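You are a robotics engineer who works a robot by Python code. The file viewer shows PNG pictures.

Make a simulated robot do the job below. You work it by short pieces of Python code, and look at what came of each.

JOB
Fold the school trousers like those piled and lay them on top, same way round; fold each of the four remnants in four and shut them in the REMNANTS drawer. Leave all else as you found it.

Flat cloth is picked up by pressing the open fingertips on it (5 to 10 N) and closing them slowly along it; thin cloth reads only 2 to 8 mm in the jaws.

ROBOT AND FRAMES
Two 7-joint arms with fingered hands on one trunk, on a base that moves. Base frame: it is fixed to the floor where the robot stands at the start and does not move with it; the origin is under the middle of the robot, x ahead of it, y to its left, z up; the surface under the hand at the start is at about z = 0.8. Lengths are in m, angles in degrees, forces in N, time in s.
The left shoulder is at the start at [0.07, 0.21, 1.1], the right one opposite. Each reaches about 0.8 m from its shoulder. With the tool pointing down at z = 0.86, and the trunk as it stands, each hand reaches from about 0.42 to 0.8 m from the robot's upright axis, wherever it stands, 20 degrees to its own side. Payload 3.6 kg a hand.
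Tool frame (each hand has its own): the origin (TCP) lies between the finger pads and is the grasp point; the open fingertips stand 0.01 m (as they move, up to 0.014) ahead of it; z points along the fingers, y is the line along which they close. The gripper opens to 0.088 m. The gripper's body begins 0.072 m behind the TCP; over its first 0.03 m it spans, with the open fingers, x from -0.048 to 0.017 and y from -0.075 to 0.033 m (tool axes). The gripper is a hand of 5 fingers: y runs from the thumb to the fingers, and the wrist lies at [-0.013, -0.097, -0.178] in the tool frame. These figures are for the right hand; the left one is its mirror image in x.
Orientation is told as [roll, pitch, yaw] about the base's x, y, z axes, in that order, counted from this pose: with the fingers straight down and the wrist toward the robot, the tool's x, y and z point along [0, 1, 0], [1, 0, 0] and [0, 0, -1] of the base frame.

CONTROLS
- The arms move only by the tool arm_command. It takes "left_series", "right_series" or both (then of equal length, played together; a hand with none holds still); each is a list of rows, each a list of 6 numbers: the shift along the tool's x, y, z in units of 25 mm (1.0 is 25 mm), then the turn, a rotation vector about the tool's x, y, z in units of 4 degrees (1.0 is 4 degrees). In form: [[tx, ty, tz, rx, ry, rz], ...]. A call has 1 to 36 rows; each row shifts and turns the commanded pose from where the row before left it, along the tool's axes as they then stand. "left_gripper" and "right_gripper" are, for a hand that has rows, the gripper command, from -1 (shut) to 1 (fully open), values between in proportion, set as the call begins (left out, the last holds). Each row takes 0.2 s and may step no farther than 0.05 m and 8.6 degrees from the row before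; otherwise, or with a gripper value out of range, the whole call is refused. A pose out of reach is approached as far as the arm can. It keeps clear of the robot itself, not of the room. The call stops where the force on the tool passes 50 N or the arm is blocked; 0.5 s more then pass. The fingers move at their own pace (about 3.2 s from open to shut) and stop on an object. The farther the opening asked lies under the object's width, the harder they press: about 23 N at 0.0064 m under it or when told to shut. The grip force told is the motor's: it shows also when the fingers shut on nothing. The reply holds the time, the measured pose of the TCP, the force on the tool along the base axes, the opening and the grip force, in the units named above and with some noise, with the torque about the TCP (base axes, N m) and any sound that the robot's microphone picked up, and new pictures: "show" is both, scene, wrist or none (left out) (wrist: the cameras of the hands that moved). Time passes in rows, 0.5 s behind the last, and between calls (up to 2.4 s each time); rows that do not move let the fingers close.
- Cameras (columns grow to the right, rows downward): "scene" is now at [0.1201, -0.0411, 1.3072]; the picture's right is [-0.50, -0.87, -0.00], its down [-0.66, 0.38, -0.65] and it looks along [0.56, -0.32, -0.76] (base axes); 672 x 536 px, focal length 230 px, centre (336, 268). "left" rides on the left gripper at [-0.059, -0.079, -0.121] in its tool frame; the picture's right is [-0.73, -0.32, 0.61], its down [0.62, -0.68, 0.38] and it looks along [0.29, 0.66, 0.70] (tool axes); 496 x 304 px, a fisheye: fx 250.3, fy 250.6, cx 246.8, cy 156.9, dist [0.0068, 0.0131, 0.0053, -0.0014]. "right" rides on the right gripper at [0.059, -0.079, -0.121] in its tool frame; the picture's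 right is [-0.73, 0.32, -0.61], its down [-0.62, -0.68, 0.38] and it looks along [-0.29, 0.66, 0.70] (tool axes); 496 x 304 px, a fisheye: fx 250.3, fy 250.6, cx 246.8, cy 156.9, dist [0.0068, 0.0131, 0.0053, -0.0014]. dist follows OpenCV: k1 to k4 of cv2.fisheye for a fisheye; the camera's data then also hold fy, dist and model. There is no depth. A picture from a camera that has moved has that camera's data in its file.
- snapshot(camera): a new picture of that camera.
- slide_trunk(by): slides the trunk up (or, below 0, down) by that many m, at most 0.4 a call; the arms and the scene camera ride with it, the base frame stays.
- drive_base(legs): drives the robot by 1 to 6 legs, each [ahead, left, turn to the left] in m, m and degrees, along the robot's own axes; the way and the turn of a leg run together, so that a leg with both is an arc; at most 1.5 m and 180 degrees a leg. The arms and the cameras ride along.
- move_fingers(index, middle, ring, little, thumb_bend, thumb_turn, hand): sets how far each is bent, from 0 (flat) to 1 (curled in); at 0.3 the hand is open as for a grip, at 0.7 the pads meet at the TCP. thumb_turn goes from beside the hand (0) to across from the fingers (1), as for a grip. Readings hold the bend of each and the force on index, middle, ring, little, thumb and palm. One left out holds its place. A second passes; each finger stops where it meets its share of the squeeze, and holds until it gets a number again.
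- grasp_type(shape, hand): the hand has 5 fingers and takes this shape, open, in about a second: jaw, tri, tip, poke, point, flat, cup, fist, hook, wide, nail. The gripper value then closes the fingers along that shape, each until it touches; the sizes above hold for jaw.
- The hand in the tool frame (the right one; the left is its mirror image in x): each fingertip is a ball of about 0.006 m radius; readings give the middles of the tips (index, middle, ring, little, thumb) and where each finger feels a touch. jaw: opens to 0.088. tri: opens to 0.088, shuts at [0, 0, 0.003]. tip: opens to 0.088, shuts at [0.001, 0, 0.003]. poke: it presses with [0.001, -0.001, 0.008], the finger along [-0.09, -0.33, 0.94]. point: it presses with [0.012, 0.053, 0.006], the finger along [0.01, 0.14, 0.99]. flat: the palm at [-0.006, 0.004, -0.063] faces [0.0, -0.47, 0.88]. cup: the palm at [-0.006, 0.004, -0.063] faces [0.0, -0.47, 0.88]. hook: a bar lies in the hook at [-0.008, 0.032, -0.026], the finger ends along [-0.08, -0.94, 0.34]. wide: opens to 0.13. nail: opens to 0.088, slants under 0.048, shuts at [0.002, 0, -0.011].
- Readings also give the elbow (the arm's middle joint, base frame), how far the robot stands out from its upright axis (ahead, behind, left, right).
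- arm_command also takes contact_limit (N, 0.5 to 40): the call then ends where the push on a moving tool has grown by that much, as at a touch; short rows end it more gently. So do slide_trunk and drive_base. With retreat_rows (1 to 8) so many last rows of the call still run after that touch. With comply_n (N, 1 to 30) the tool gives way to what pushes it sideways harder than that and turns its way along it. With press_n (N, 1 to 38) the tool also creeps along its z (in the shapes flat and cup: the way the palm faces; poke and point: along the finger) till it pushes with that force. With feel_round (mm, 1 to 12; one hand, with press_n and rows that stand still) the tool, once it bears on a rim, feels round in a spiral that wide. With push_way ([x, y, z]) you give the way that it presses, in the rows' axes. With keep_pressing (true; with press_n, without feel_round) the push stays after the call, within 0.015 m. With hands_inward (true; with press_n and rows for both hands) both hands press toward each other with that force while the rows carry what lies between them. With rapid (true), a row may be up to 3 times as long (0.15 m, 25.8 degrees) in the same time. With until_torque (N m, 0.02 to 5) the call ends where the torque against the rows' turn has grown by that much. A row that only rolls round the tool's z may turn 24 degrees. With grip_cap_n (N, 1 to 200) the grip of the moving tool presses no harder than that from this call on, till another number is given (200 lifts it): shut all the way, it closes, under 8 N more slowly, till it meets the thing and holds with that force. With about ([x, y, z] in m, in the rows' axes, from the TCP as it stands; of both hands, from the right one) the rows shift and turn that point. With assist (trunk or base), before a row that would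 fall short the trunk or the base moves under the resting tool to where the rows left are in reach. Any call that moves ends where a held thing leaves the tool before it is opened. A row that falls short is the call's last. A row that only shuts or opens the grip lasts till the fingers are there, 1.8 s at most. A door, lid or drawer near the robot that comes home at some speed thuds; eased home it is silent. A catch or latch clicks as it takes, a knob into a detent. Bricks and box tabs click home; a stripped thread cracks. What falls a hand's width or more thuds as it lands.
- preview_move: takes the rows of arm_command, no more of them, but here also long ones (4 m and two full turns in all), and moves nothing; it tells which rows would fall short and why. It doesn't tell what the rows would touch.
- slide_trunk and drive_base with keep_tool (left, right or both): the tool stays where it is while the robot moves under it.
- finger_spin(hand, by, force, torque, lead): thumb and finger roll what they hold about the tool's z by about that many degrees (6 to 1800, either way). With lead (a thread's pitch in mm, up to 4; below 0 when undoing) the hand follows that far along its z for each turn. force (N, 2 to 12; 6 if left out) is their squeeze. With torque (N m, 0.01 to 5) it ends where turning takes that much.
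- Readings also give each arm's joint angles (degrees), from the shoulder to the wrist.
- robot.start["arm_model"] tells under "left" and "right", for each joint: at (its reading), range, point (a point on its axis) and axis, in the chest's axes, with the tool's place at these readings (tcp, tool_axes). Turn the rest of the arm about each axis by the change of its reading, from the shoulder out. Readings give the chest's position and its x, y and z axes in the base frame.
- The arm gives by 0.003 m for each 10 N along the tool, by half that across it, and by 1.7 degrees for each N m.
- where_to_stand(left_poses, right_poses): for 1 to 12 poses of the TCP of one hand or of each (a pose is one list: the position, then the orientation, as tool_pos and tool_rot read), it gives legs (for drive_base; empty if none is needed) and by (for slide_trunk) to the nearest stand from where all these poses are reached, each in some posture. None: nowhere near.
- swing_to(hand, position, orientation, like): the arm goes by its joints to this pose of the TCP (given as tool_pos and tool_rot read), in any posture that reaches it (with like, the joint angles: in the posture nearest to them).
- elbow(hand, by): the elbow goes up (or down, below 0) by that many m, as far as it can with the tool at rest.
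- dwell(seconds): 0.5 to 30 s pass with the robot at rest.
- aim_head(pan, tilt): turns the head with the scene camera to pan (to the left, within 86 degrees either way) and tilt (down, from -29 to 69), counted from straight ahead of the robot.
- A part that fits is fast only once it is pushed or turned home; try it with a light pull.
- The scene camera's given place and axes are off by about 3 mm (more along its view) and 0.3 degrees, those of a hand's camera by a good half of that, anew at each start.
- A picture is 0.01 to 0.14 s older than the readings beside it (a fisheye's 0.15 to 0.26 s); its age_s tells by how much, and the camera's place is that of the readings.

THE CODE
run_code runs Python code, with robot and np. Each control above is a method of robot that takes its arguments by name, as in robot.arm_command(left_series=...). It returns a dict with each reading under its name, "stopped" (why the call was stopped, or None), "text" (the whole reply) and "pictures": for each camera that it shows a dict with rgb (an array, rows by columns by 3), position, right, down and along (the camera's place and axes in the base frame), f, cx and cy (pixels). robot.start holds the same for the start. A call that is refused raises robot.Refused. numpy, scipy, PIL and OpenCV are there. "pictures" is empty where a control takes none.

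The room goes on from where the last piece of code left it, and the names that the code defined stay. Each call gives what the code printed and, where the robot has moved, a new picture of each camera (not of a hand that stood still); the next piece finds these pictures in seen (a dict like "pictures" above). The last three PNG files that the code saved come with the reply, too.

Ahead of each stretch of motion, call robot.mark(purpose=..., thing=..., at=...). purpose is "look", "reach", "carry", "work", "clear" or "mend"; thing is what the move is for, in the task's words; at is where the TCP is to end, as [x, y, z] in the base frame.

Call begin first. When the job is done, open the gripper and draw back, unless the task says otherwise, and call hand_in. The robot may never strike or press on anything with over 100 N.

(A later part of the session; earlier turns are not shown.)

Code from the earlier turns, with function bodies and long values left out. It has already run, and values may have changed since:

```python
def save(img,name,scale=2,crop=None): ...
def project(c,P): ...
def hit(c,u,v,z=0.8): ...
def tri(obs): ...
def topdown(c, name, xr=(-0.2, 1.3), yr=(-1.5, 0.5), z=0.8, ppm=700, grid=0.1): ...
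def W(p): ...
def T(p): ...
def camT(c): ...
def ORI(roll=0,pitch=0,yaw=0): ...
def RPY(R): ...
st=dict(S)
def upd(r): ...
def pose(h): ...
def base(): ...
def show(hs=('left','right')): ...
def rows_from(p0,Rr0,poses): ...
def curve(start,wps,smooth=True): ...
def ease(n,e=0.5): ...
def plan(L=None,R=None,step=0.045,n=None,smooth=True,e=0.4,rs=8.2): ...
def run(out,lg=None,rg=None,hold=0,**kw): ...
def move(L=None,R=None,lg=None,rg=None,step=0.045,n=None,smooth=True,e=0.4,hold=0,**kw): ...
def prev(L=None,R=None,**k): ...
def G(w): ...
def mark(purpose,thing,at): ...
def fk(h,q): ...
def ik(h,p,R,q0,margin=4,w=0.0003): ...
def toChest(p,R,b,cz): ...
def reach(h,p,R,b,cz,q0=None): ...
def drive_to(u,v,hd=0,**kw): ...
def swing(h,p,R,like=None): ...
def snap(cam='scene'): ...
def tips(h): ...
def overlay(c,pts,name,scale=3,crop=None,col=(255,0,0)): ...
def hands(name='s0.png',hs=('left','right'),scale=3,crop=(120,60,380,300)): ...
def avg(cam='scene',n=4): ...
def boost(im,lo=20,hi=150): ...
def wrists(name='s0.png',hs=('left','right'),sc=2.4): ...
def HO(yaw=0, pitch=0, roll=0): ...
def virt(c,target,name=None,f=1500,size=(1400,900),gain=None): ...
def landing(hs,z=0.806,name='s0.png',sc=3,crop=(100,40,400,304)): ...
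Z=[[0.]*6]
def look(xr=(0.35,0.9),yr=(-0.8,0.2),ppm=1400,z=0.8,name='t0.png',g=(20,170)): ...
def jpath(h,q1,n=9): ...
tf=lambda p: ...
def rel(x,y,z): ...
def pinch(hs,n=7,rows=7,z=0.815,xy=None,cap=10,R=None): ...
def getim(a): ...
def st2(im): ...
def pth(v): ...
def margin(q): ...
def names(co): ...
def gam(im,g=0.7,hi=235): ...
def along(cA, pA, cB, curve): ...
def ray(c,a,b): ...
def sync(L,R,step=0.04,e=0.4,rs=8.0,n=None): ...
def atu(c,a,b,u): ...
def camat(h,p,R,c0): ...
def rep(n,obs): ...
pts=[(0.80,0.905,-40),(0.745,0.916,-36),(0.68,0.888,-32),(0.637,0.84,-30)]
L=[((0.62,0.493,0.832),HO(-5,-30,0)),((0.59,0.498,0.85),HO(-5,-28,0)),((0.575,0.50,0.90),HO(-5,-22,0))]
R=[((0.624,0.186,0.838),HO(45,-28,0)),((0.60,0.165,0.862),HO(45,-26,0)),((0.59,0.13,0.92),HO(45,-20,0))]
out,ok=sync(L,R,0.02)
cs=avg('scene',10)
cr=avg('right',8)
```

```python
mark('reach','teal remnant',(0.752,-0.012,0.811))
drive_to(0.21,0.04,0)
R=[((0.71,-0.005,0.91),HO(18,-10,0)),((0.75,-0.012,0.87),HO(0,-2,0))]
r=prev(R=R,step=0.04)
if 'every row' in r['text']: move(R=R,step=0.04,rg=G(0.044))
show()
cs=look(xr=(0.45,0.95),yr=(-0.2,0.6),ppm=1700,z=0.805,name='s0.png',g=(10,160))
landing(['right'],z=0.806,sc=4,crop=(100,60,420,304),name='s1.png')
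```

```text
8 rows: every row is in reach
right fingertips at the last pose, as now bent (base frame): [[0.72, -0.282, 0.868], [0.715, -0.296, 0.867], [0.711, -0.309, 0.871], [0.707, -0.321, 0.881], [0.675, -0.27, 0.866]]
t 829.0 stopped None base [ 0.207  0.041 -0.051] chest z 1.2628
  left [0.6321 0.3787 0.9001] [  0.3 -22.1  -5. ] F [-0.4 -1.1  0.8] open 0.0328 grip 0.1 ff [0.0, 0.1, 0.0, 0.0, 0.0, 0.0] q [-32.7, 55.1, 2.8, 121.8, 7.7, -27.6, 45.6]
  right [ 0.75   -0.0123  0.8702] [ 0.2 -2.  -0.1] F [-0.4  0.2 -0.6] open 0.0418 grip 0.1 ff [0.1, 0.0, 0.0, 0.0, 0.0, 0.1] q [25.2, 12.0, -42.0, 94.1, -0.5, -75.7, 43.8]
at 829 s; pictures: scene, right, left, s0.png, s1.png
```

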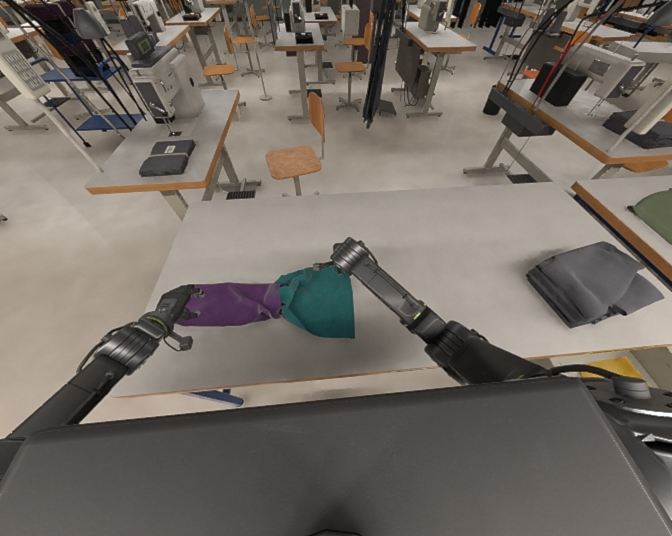

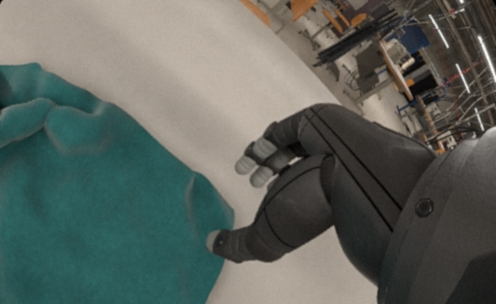

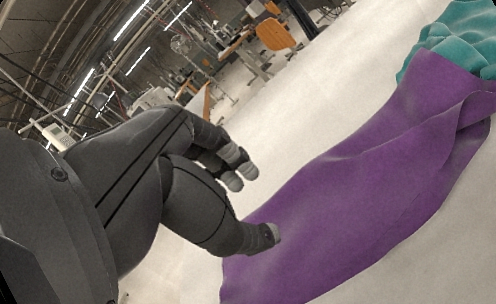

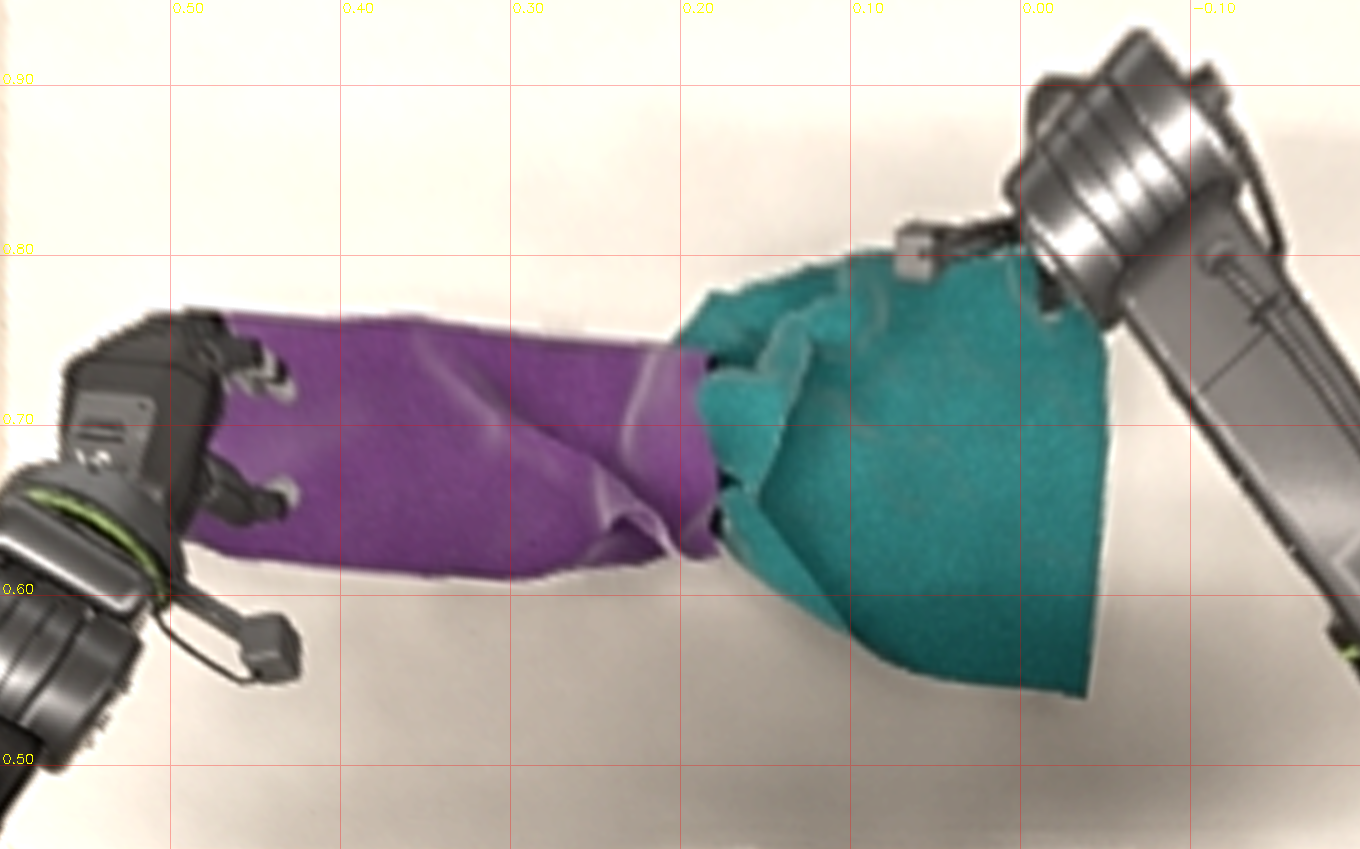

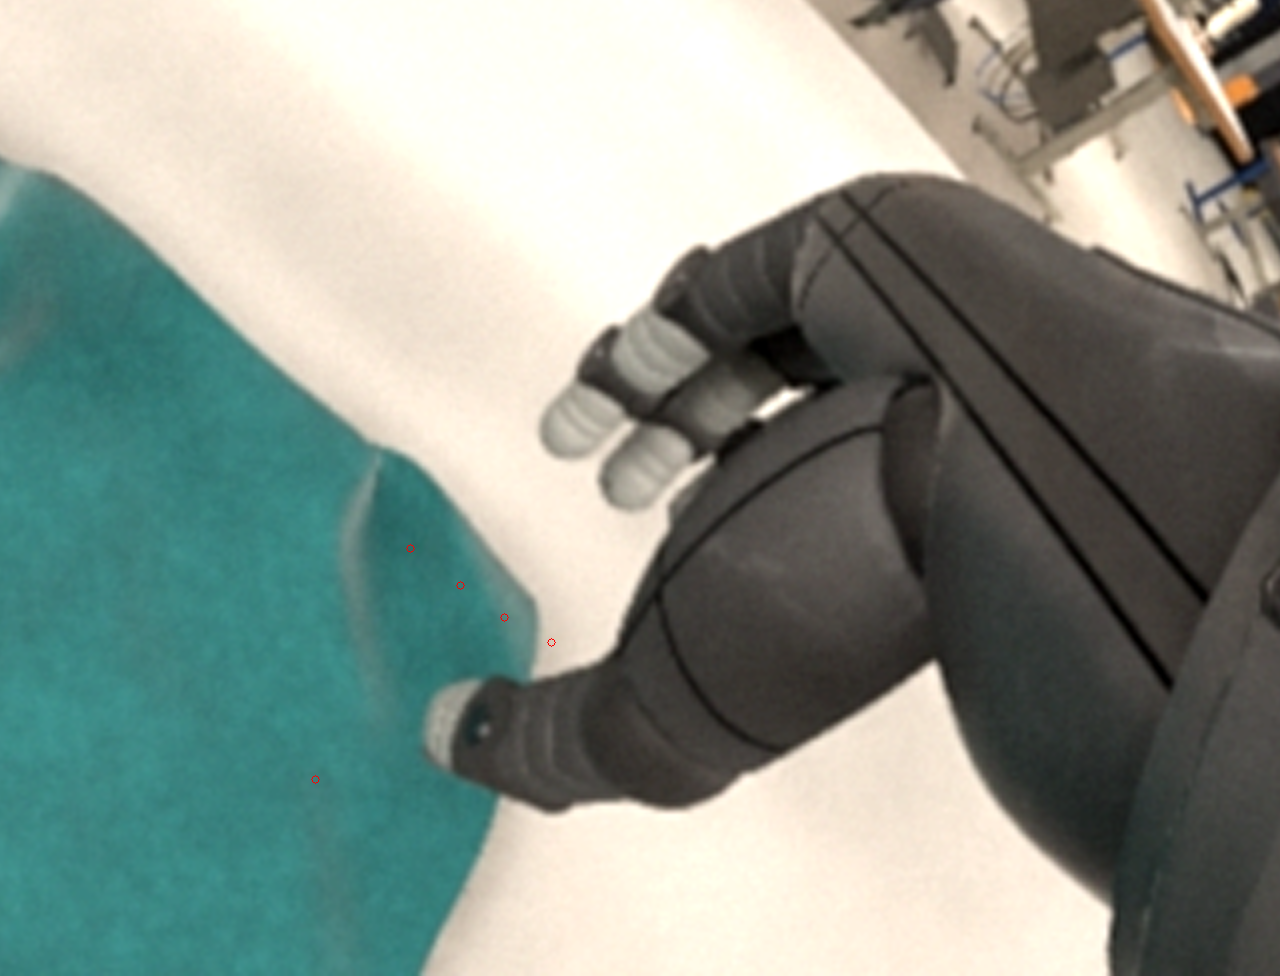

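```python
pinch(['right'],n=8,xy={'right':(0.751,-0.017)},cap=10)
p,R=pose('right')
move(R=[(p+[0.008,-0.015,0.04],HO(0,-8,0))],step=0.02)
show(['right']); print(st['right_fingertips'])
wrists('s0.png',hs=('right',))
```

```text
shut right [ 0.7519 -0.0162  0.811 ] [0.3, 1.6, 7.1] 0.0002 10.1 [[0.0056, -0.004, 0.0009], [-0.0095, -0.0018, 0.003]] [0.0016, -0.0164, 0.0027]
t 836.3 stopped None base [ 0.207  0.041 -0.051] chest z 1.2628
  right [ 0.7593 -0.032   0.8475] [-0.3 -7.8  0. ] F [ 0.5  0.9 -0.9] open 0.0 grip 10.2 ff [0.1, 0.0, 0.0, 0.0, 0.1, 0.0] q [21.7, 14.2, -41.6, 92.4, -6.0, -66.1, 45.5]
[[0.0061, -0.0027, 0.0012], [-0.0095, -0.0018, 0.003], [-0.0228, -0.0016, 0.0009], [-0.0362, 0.0001, -0.0114], [0.0025, -0.0144, 0.0019]]
at 836 s; pictures: scene, right, s0.png
```

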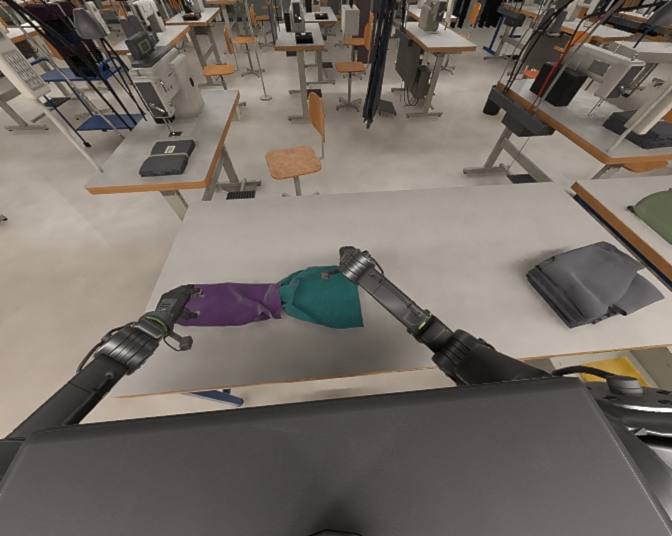

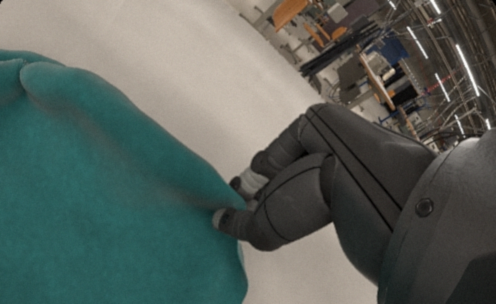

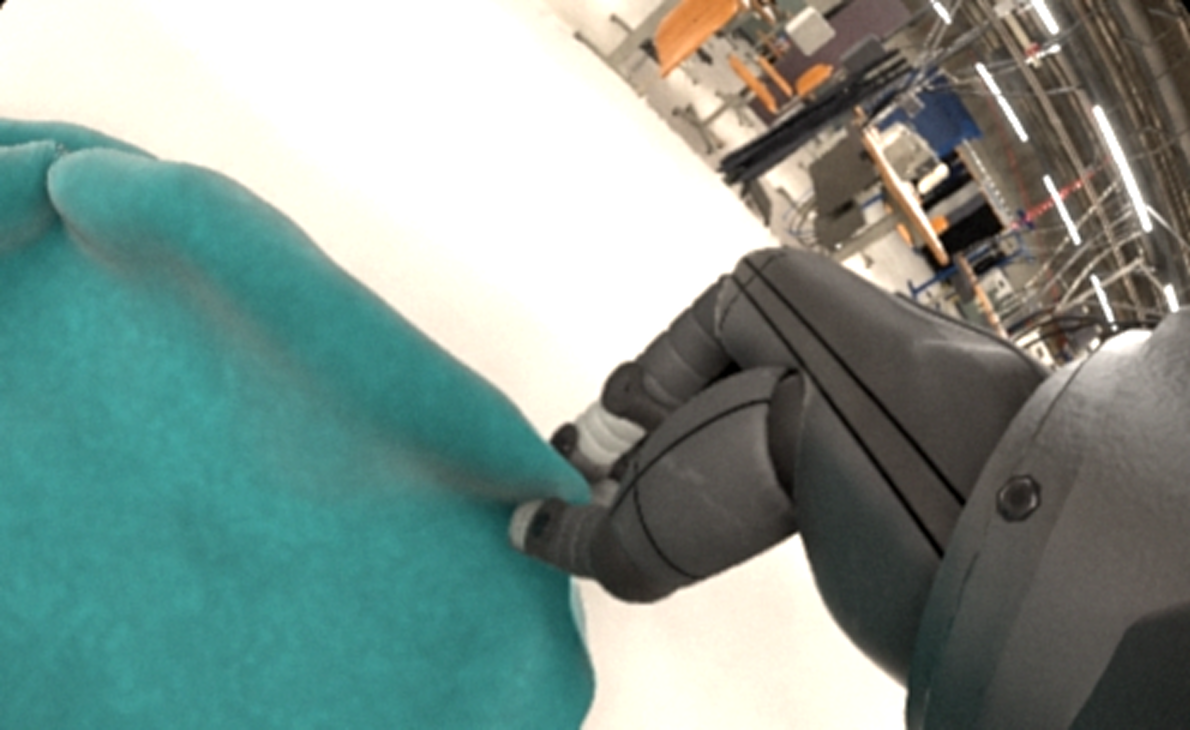

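```python
L=[((0.74,0.24,0.93),HO(-25,-8,0))]
R=[((0.83,-0.112,0.862),HO(0,-20,0))]
out,ok=sync(L,R,0.03)
if ok:
    mark('work','teal remnant',R[-1][0])
    run(out,lg=G(0.044))
show()
cs=look(xr=(0.5,1.0),yr=(-0.25,0.55),ppm=1700,z=0.805,name='s0.png',g=(10,160))
wrists('s1.png')
```

```text
8 rows; dist [0.427 0.42  0.411 0.401 0.392 0.383 0.375 0.37 ] every row is in reach
t 838.6 stopped None base [ 0.207  0.041 -0.051] chest z 1.2628
  left [0.7397 0.2389 0.931 ] [ -0.1  -8.2 -25. ] F [-0.4  0.4  0.6] open 0.0421 grip 0.0 ff [0.0, 0.0, 0.0, 0.0, 0.0, 0.1] q [25.2, 48.4, -37.7, 108.8, 40.8, -53.3, 17.5]
  right [ 0.8294 -0.1121  0.8618] [  0.3 -20.1   0. ] F [ 0.9 -0.1 -0.9] open 0.0 grip 10.1 ff [0.0, 0.0, 0.0, 0.0, 0.0, 0.0] q [23.7, 21.0, -36.1, 85.3, -6.4, -46.6, 45.5]
at 839 s; pictures: scene, right, left, s0.png, s1.png
```

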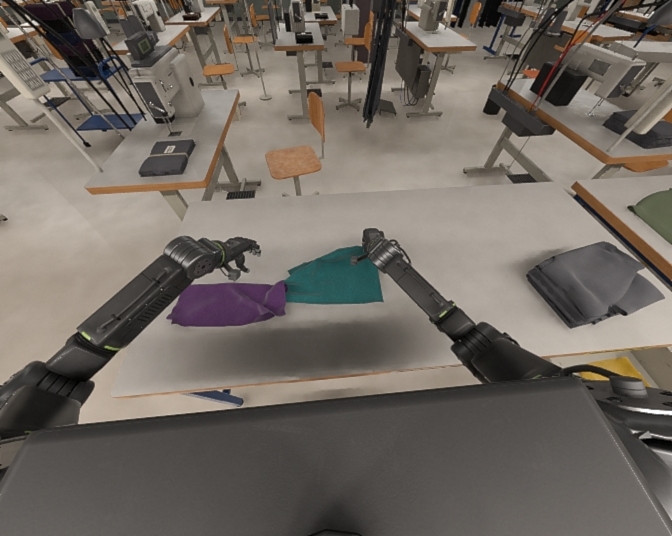

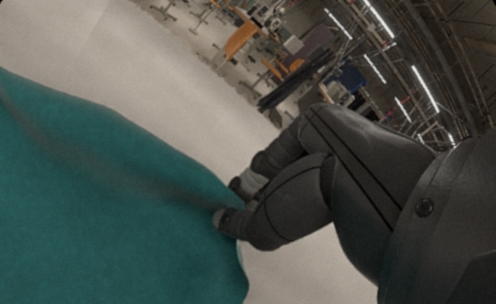

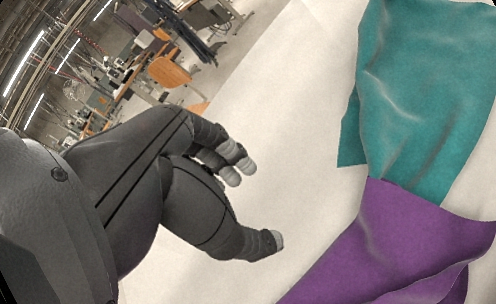

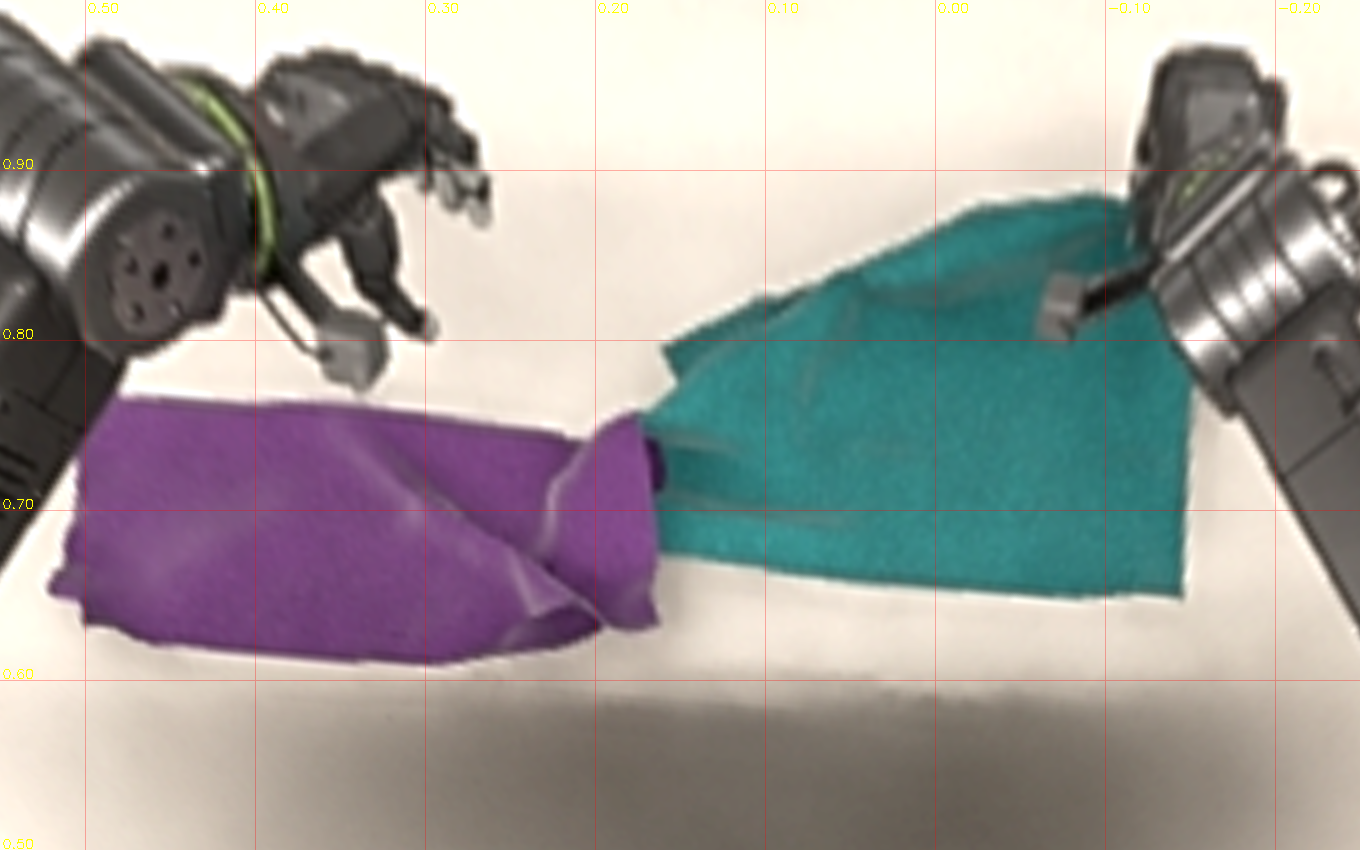

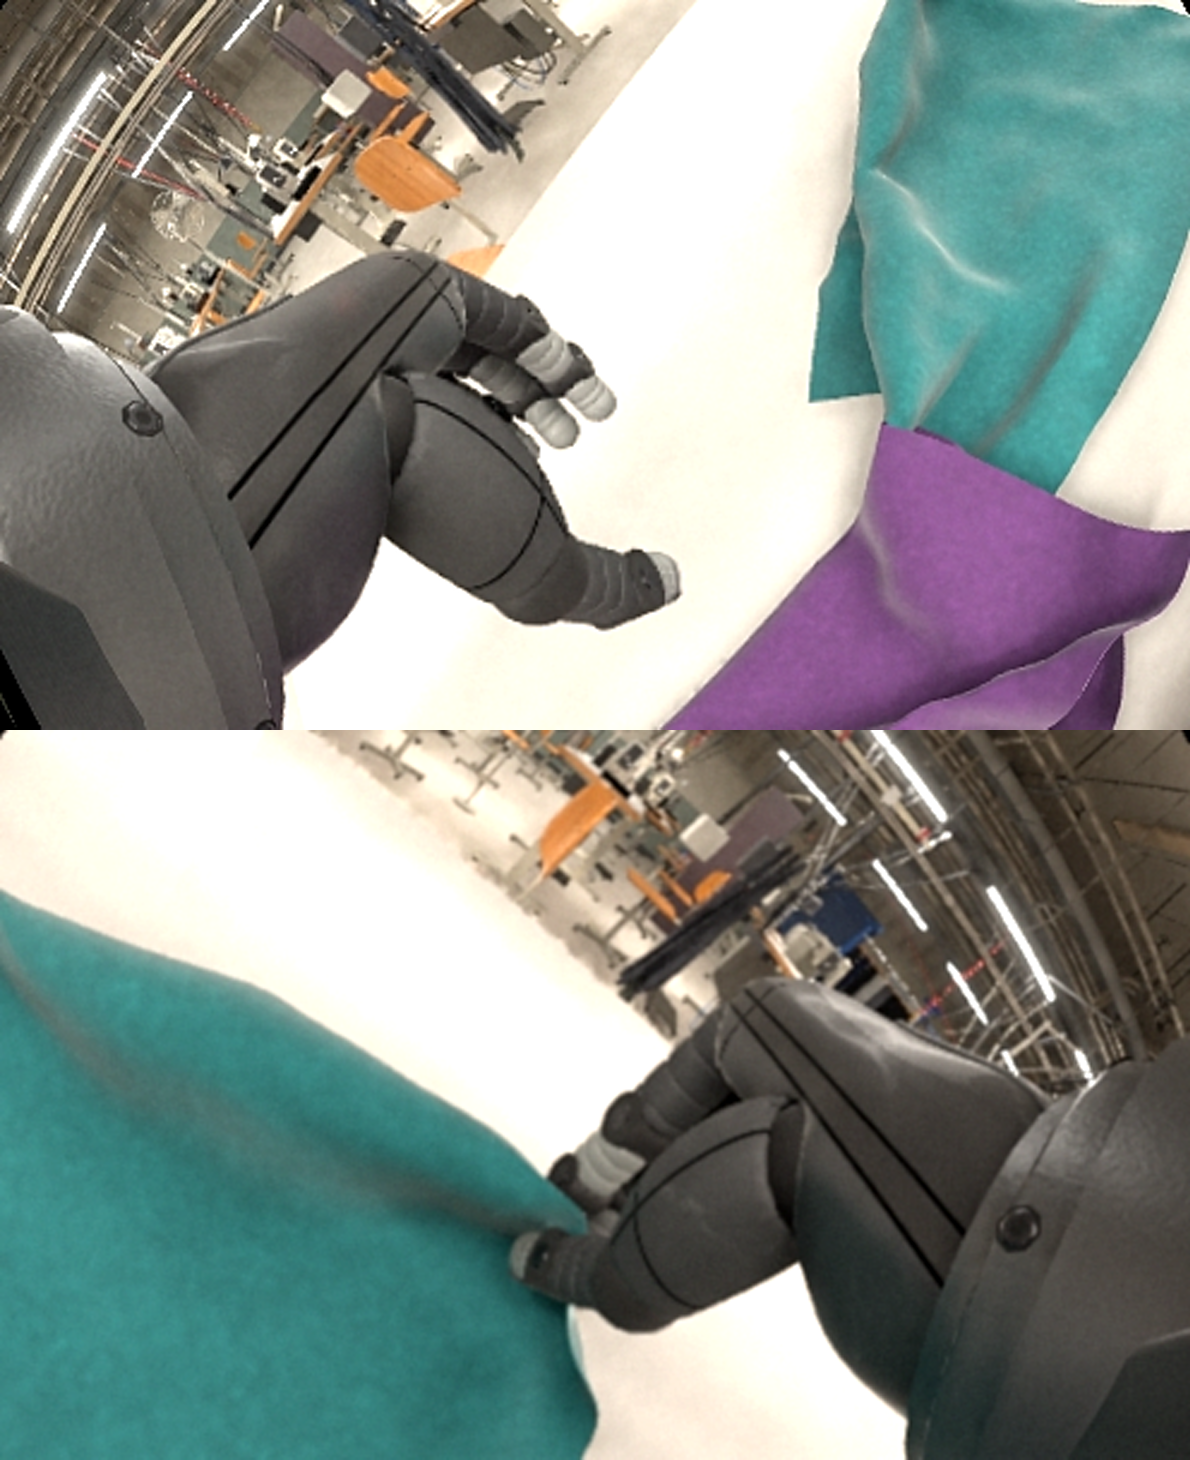

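```python
cl=avg('left',8); cs=avg('scene',8)
c=dict(cl); c['rgb']=boost(cl['rgb'],5,200); topdown(c,'s0.png',xr=(0.66,0.92),yr=(-0.03,0.27),ppm=3600,z=0.803,grid=0.05)
c=dict(cs); c['rgb']=boost(cs['rgb'],10,150); topdown(c,'s1.png',xr=(0.66,0.92),yr=(-0.03,0.27),ppm=3600,z=0.803,grid=0.05)
print(cl['position'])
```

```text
[0.62827659 0.22579534 1.04      ]
at 839 s; pictures: s0.png, s1.png
```

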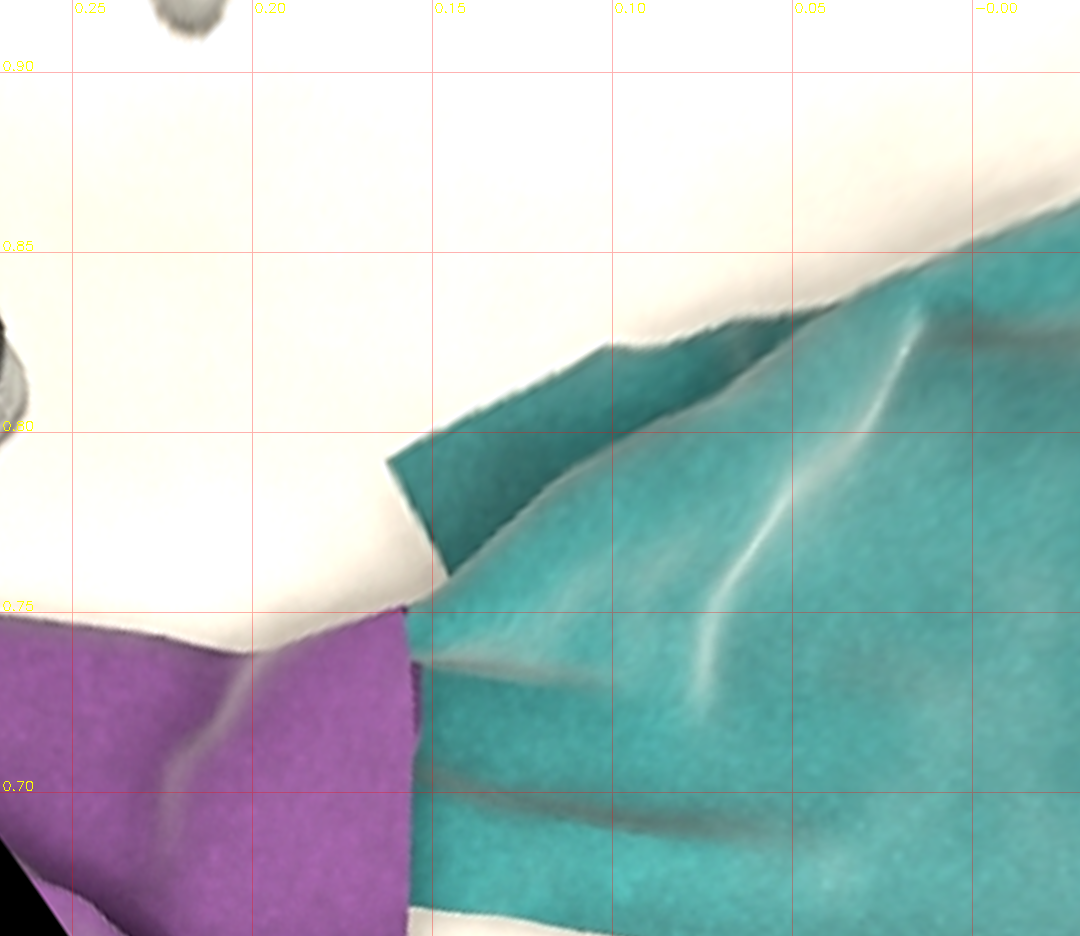

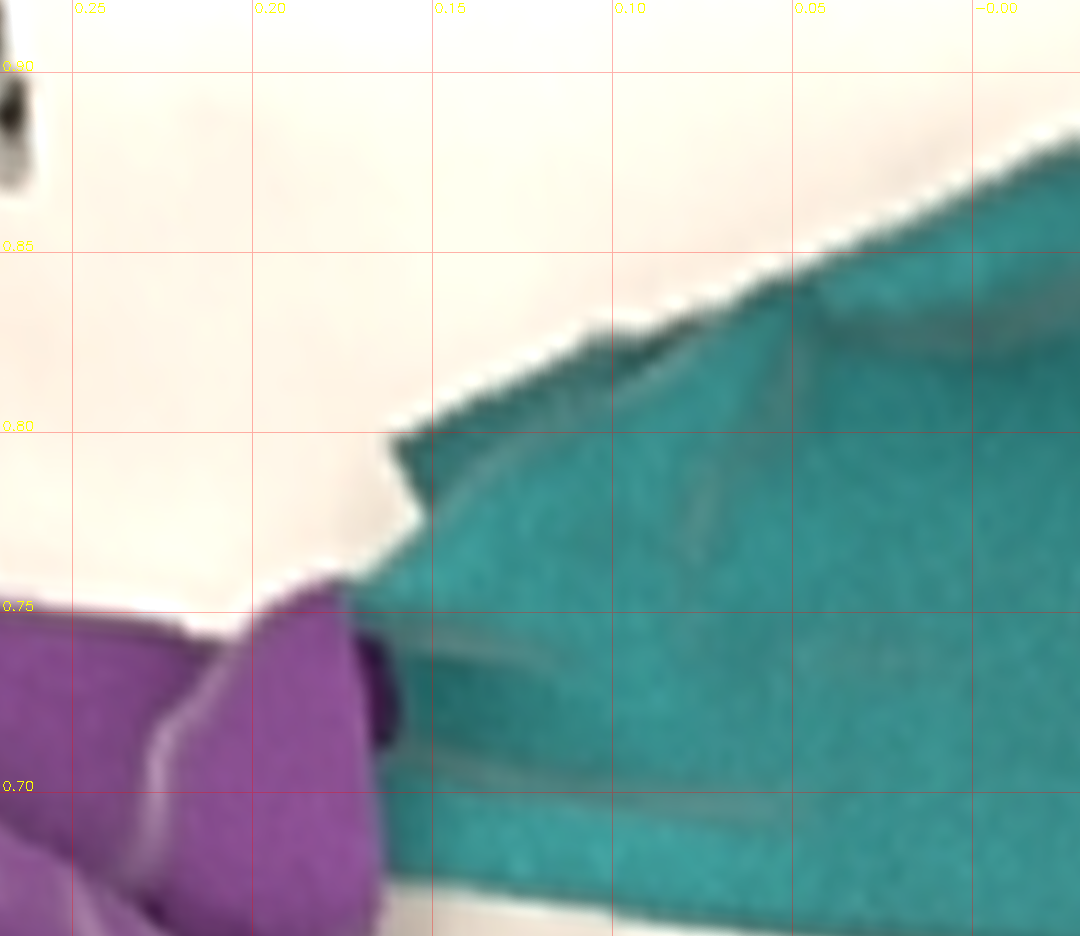

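```python
R3=HO(-48,-2,0)
L=[((0.785,0.155,0.89),HO(-42,-3,0)),((0.794,0.131,0.85),R3)]
r=prev(L=L+[((0.794,0.131,0.811),R3)],step=0.03)
if 'every row' in r['text']:
    mark('reach','teal remnant',(0.794,0.131,0.811))
    move(L=L,step=0.03,lg=G(0.034))
show(['left']); print(tips('left').round(3))
landing(['left'],z=0.806,sc=4,crop=(130,60,430,304))
```

```text
8 rows: every row is in reach
left fingertips at the last pose, as now bent (base frame): [[0.795, -0.187, 0.807], [0.809, -0.182, 0.807], [0.821, -0.177, 0.811], [0.833, -0.174, 0.821], [0.779, -0.132, 0.807]]
t 841.0 stopped None base [ 0.207  0.041 -0.051] chest z 1.2628
  left [0.7947 0.1315 0.8494] [  0.   -1.7 -47.9] F [-0.5  0.5  0.7] open 0.0349 grip 0.1 ff [0.0, 0.0, 0.1, 0.0, 0.1, 0.0] q [41.1, 25.5, -51.6, 73.8, 57.0, -50.1, -18.2]
[[0.807 0.111 0.848]
 [0.818 0.121 0.847]
 [0.827 0.129 0.85 ]
 [0.838 0.137 0.86 ]
 [0.779 0.148 0.847]]
at 841 s; pictures: scene, left, s0.png
```

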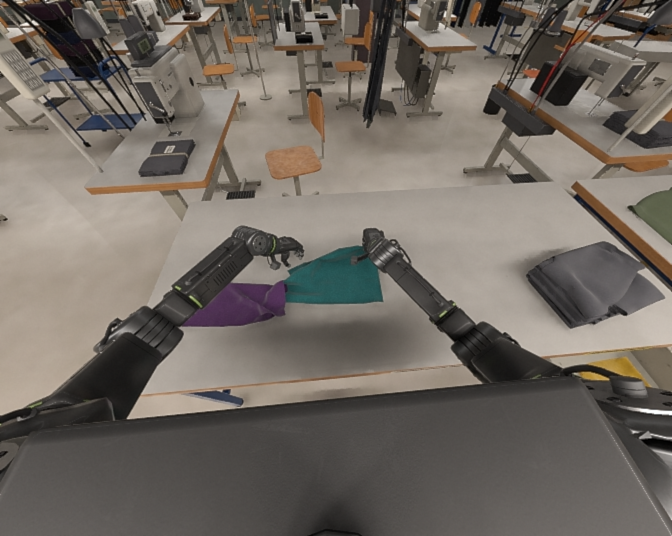

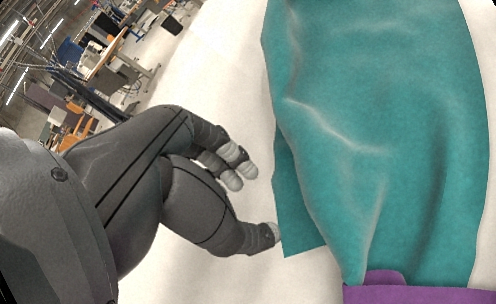

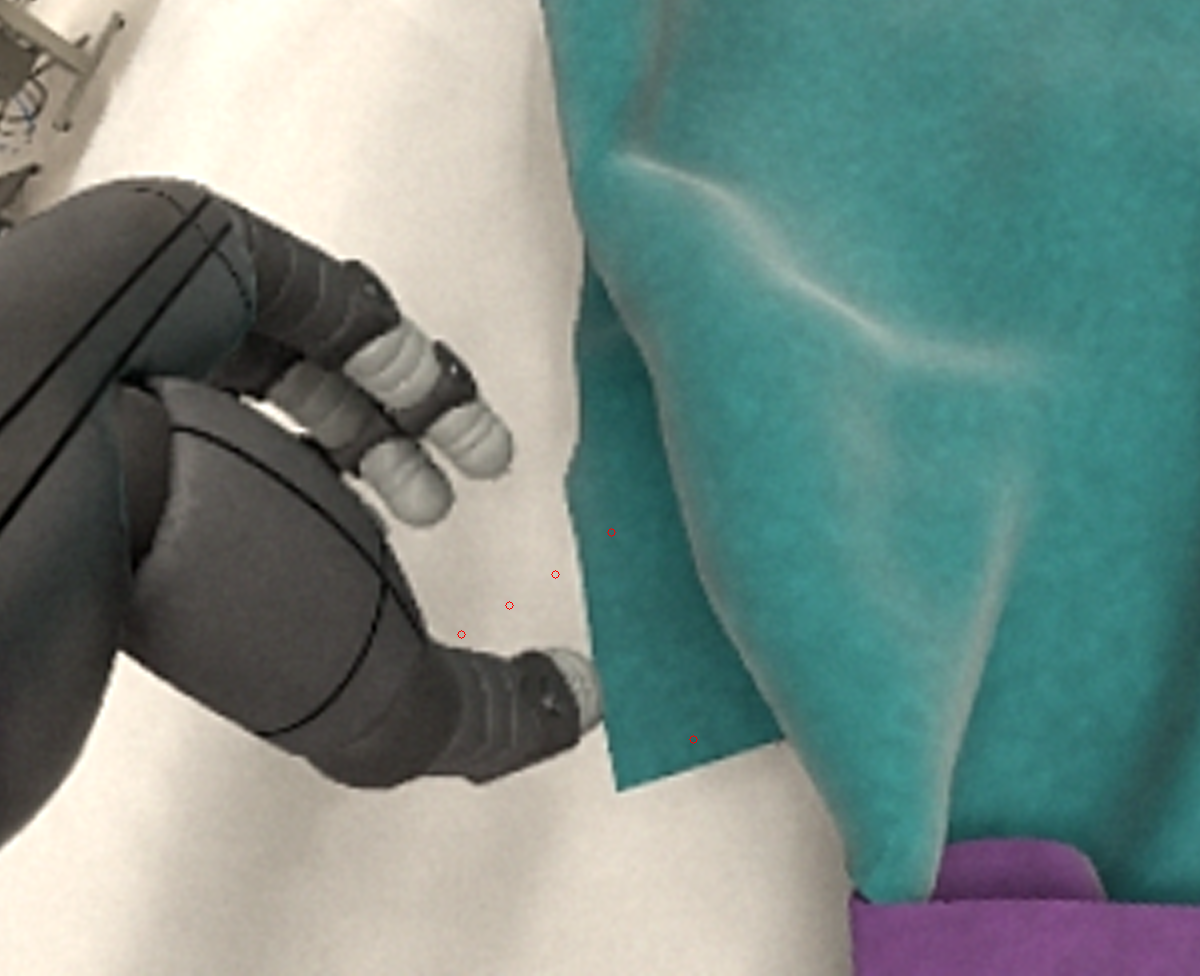

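```python
pinch(['left'],n=8,xy={'left':(0.792,0.1265)},cap=10)
p,R=pose('left')
move(L=[(p+[0.018,0.008,0.018],HO(-50,-4,0)),((0.845,0.15,0.85),HO(-52,-10,0))],step=0.02)
show(['left']); print(st['left_fingertips'])
cs=look(xr=(0.5,1.0),yr=(-0.25,0.55),ppm=1700,z=0.805,name='s0.png',g=(10,160))
wrists('s1.png',hs=('left',))
```

```text
shut left [0.7923 0.1269 0.8114] [-0.4, 1.0, 7.9] 0.0 9.8 [[-0.0081, -0.0016, 0.0021], [0.0104, -0.0006, 0.0029]] [0.0008, -0.0112, 0.0028]
t 847.7 stopped None base [ 0.207  0.041 -0.051] chest z 1.2628
  left [0.8448 0.1497 0.8471] [  0.1 -10.1 -52.3] F [-0.6 -0.2  0.3] open 0.0 grip 9.9 ff [0.0, 0.1, 0.1, 0.0, 0.0, 0.0] q [44.4, 20.7, -45.8, 54.9, 76.2, -44.8, -47.8]
[[-0.0085, -0.0029, 0.002], [0.0104, -0.0025, 0.0025], [0.022, -0.0009, 0.0018], [0.0364, -0.0012, -0.0093], [0.0002, -0.0096, 0.0024]]
at 848 s; pictures: scene, left, s0.png, s1.png
```

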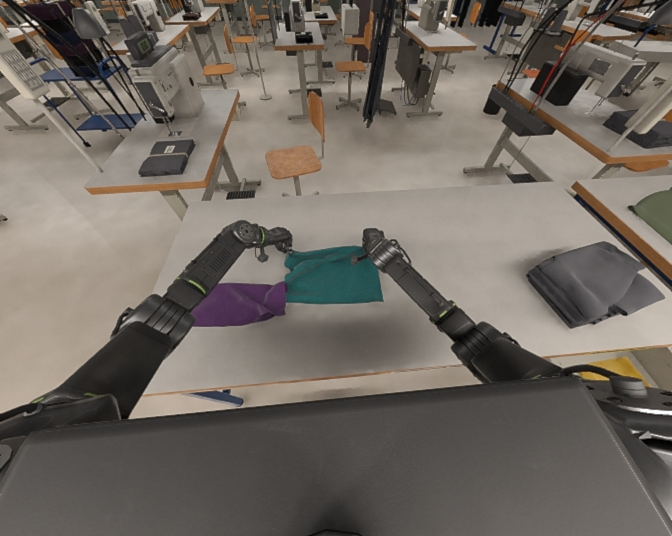

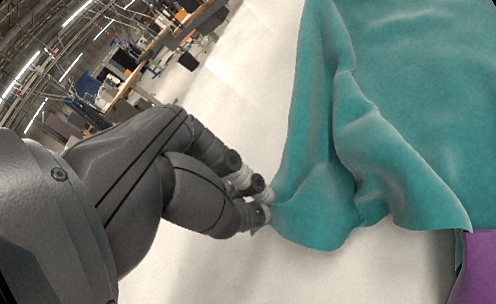

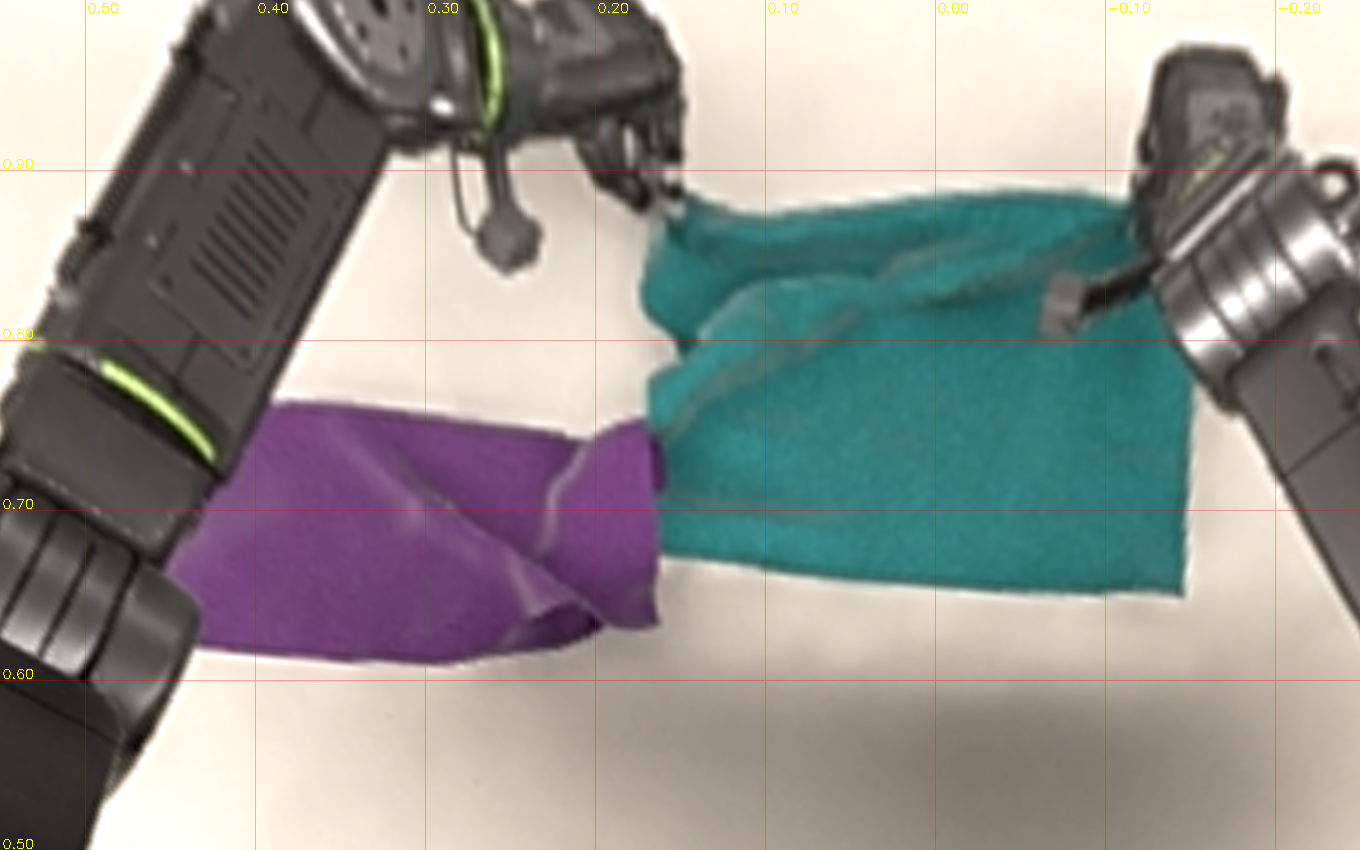

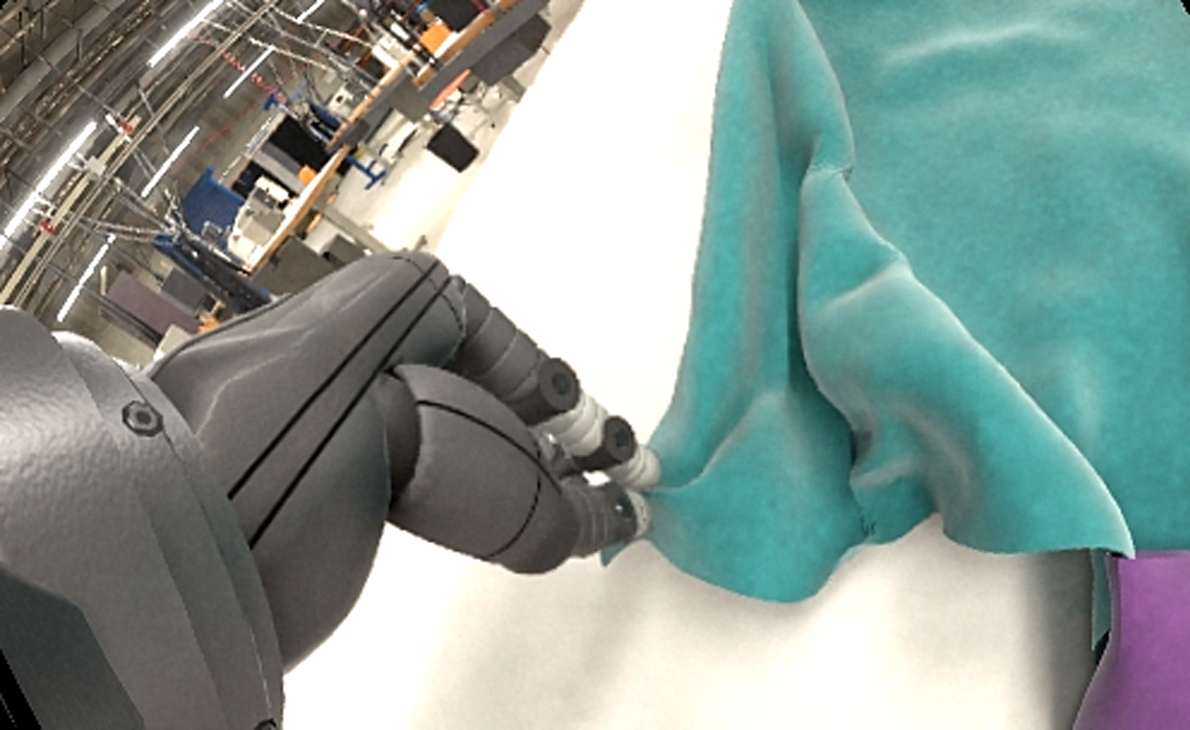

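```python
L=[((0.85,0.16,0.91),HO(-50,-18,0)),((0.80,0.165,0.985),HO(-48,-30,0))]
R=[((0.82,-0.113,0.90),HO(0,-25,0)),((0.785,-0.113,0.955),HO(0,-32,0))]
out,ok=sync(L,R,0.025)
if ok:
    mark('work','teal remnant',L[-1][0])
    run(out,hold=1)
show()
cs=avg('scene',4)
vs=virt(cs,(0.74,0.04,0.88),'s0.png',f=2000,size=(1400,1000),gain=(10,170))
wrists('s1.png')
```

```text
8 rows; dist [0.266 0.27  0.274 0.276 0.278 0.28  0.28  0.28 ] every row is in reach
t 850.6 stopped None base [ 0.207  0.041 -0.051] chest z 1.2626
  left [0.8003 0.1653 0.9851] [ -0.2 -29.9 -47.9] F [-0.5  0.  -0.8] open 0.0 grip 10.1 ff [0.0, 0.0, 0.0, 0.0, 0.1, 0.1] q [31.6, 39.0, -35.4, 94.3, 76.5, -36.9, -30.0]
  right [ 0.7854 -0.1122  0.9548] [  0.  -32.1  -0.3] F [ 0.6  1.1 -0.6] open 0.0 grip 9.6 ff [0.1, 0.1, 0.1, 0.0, 0.0, 0.1] q [14.3, 25.5, -31.7, 110.1, -16.1, -53.5, 48.0]
at 853 s; pictures: scene, right, left, s0.png, s1.png
```

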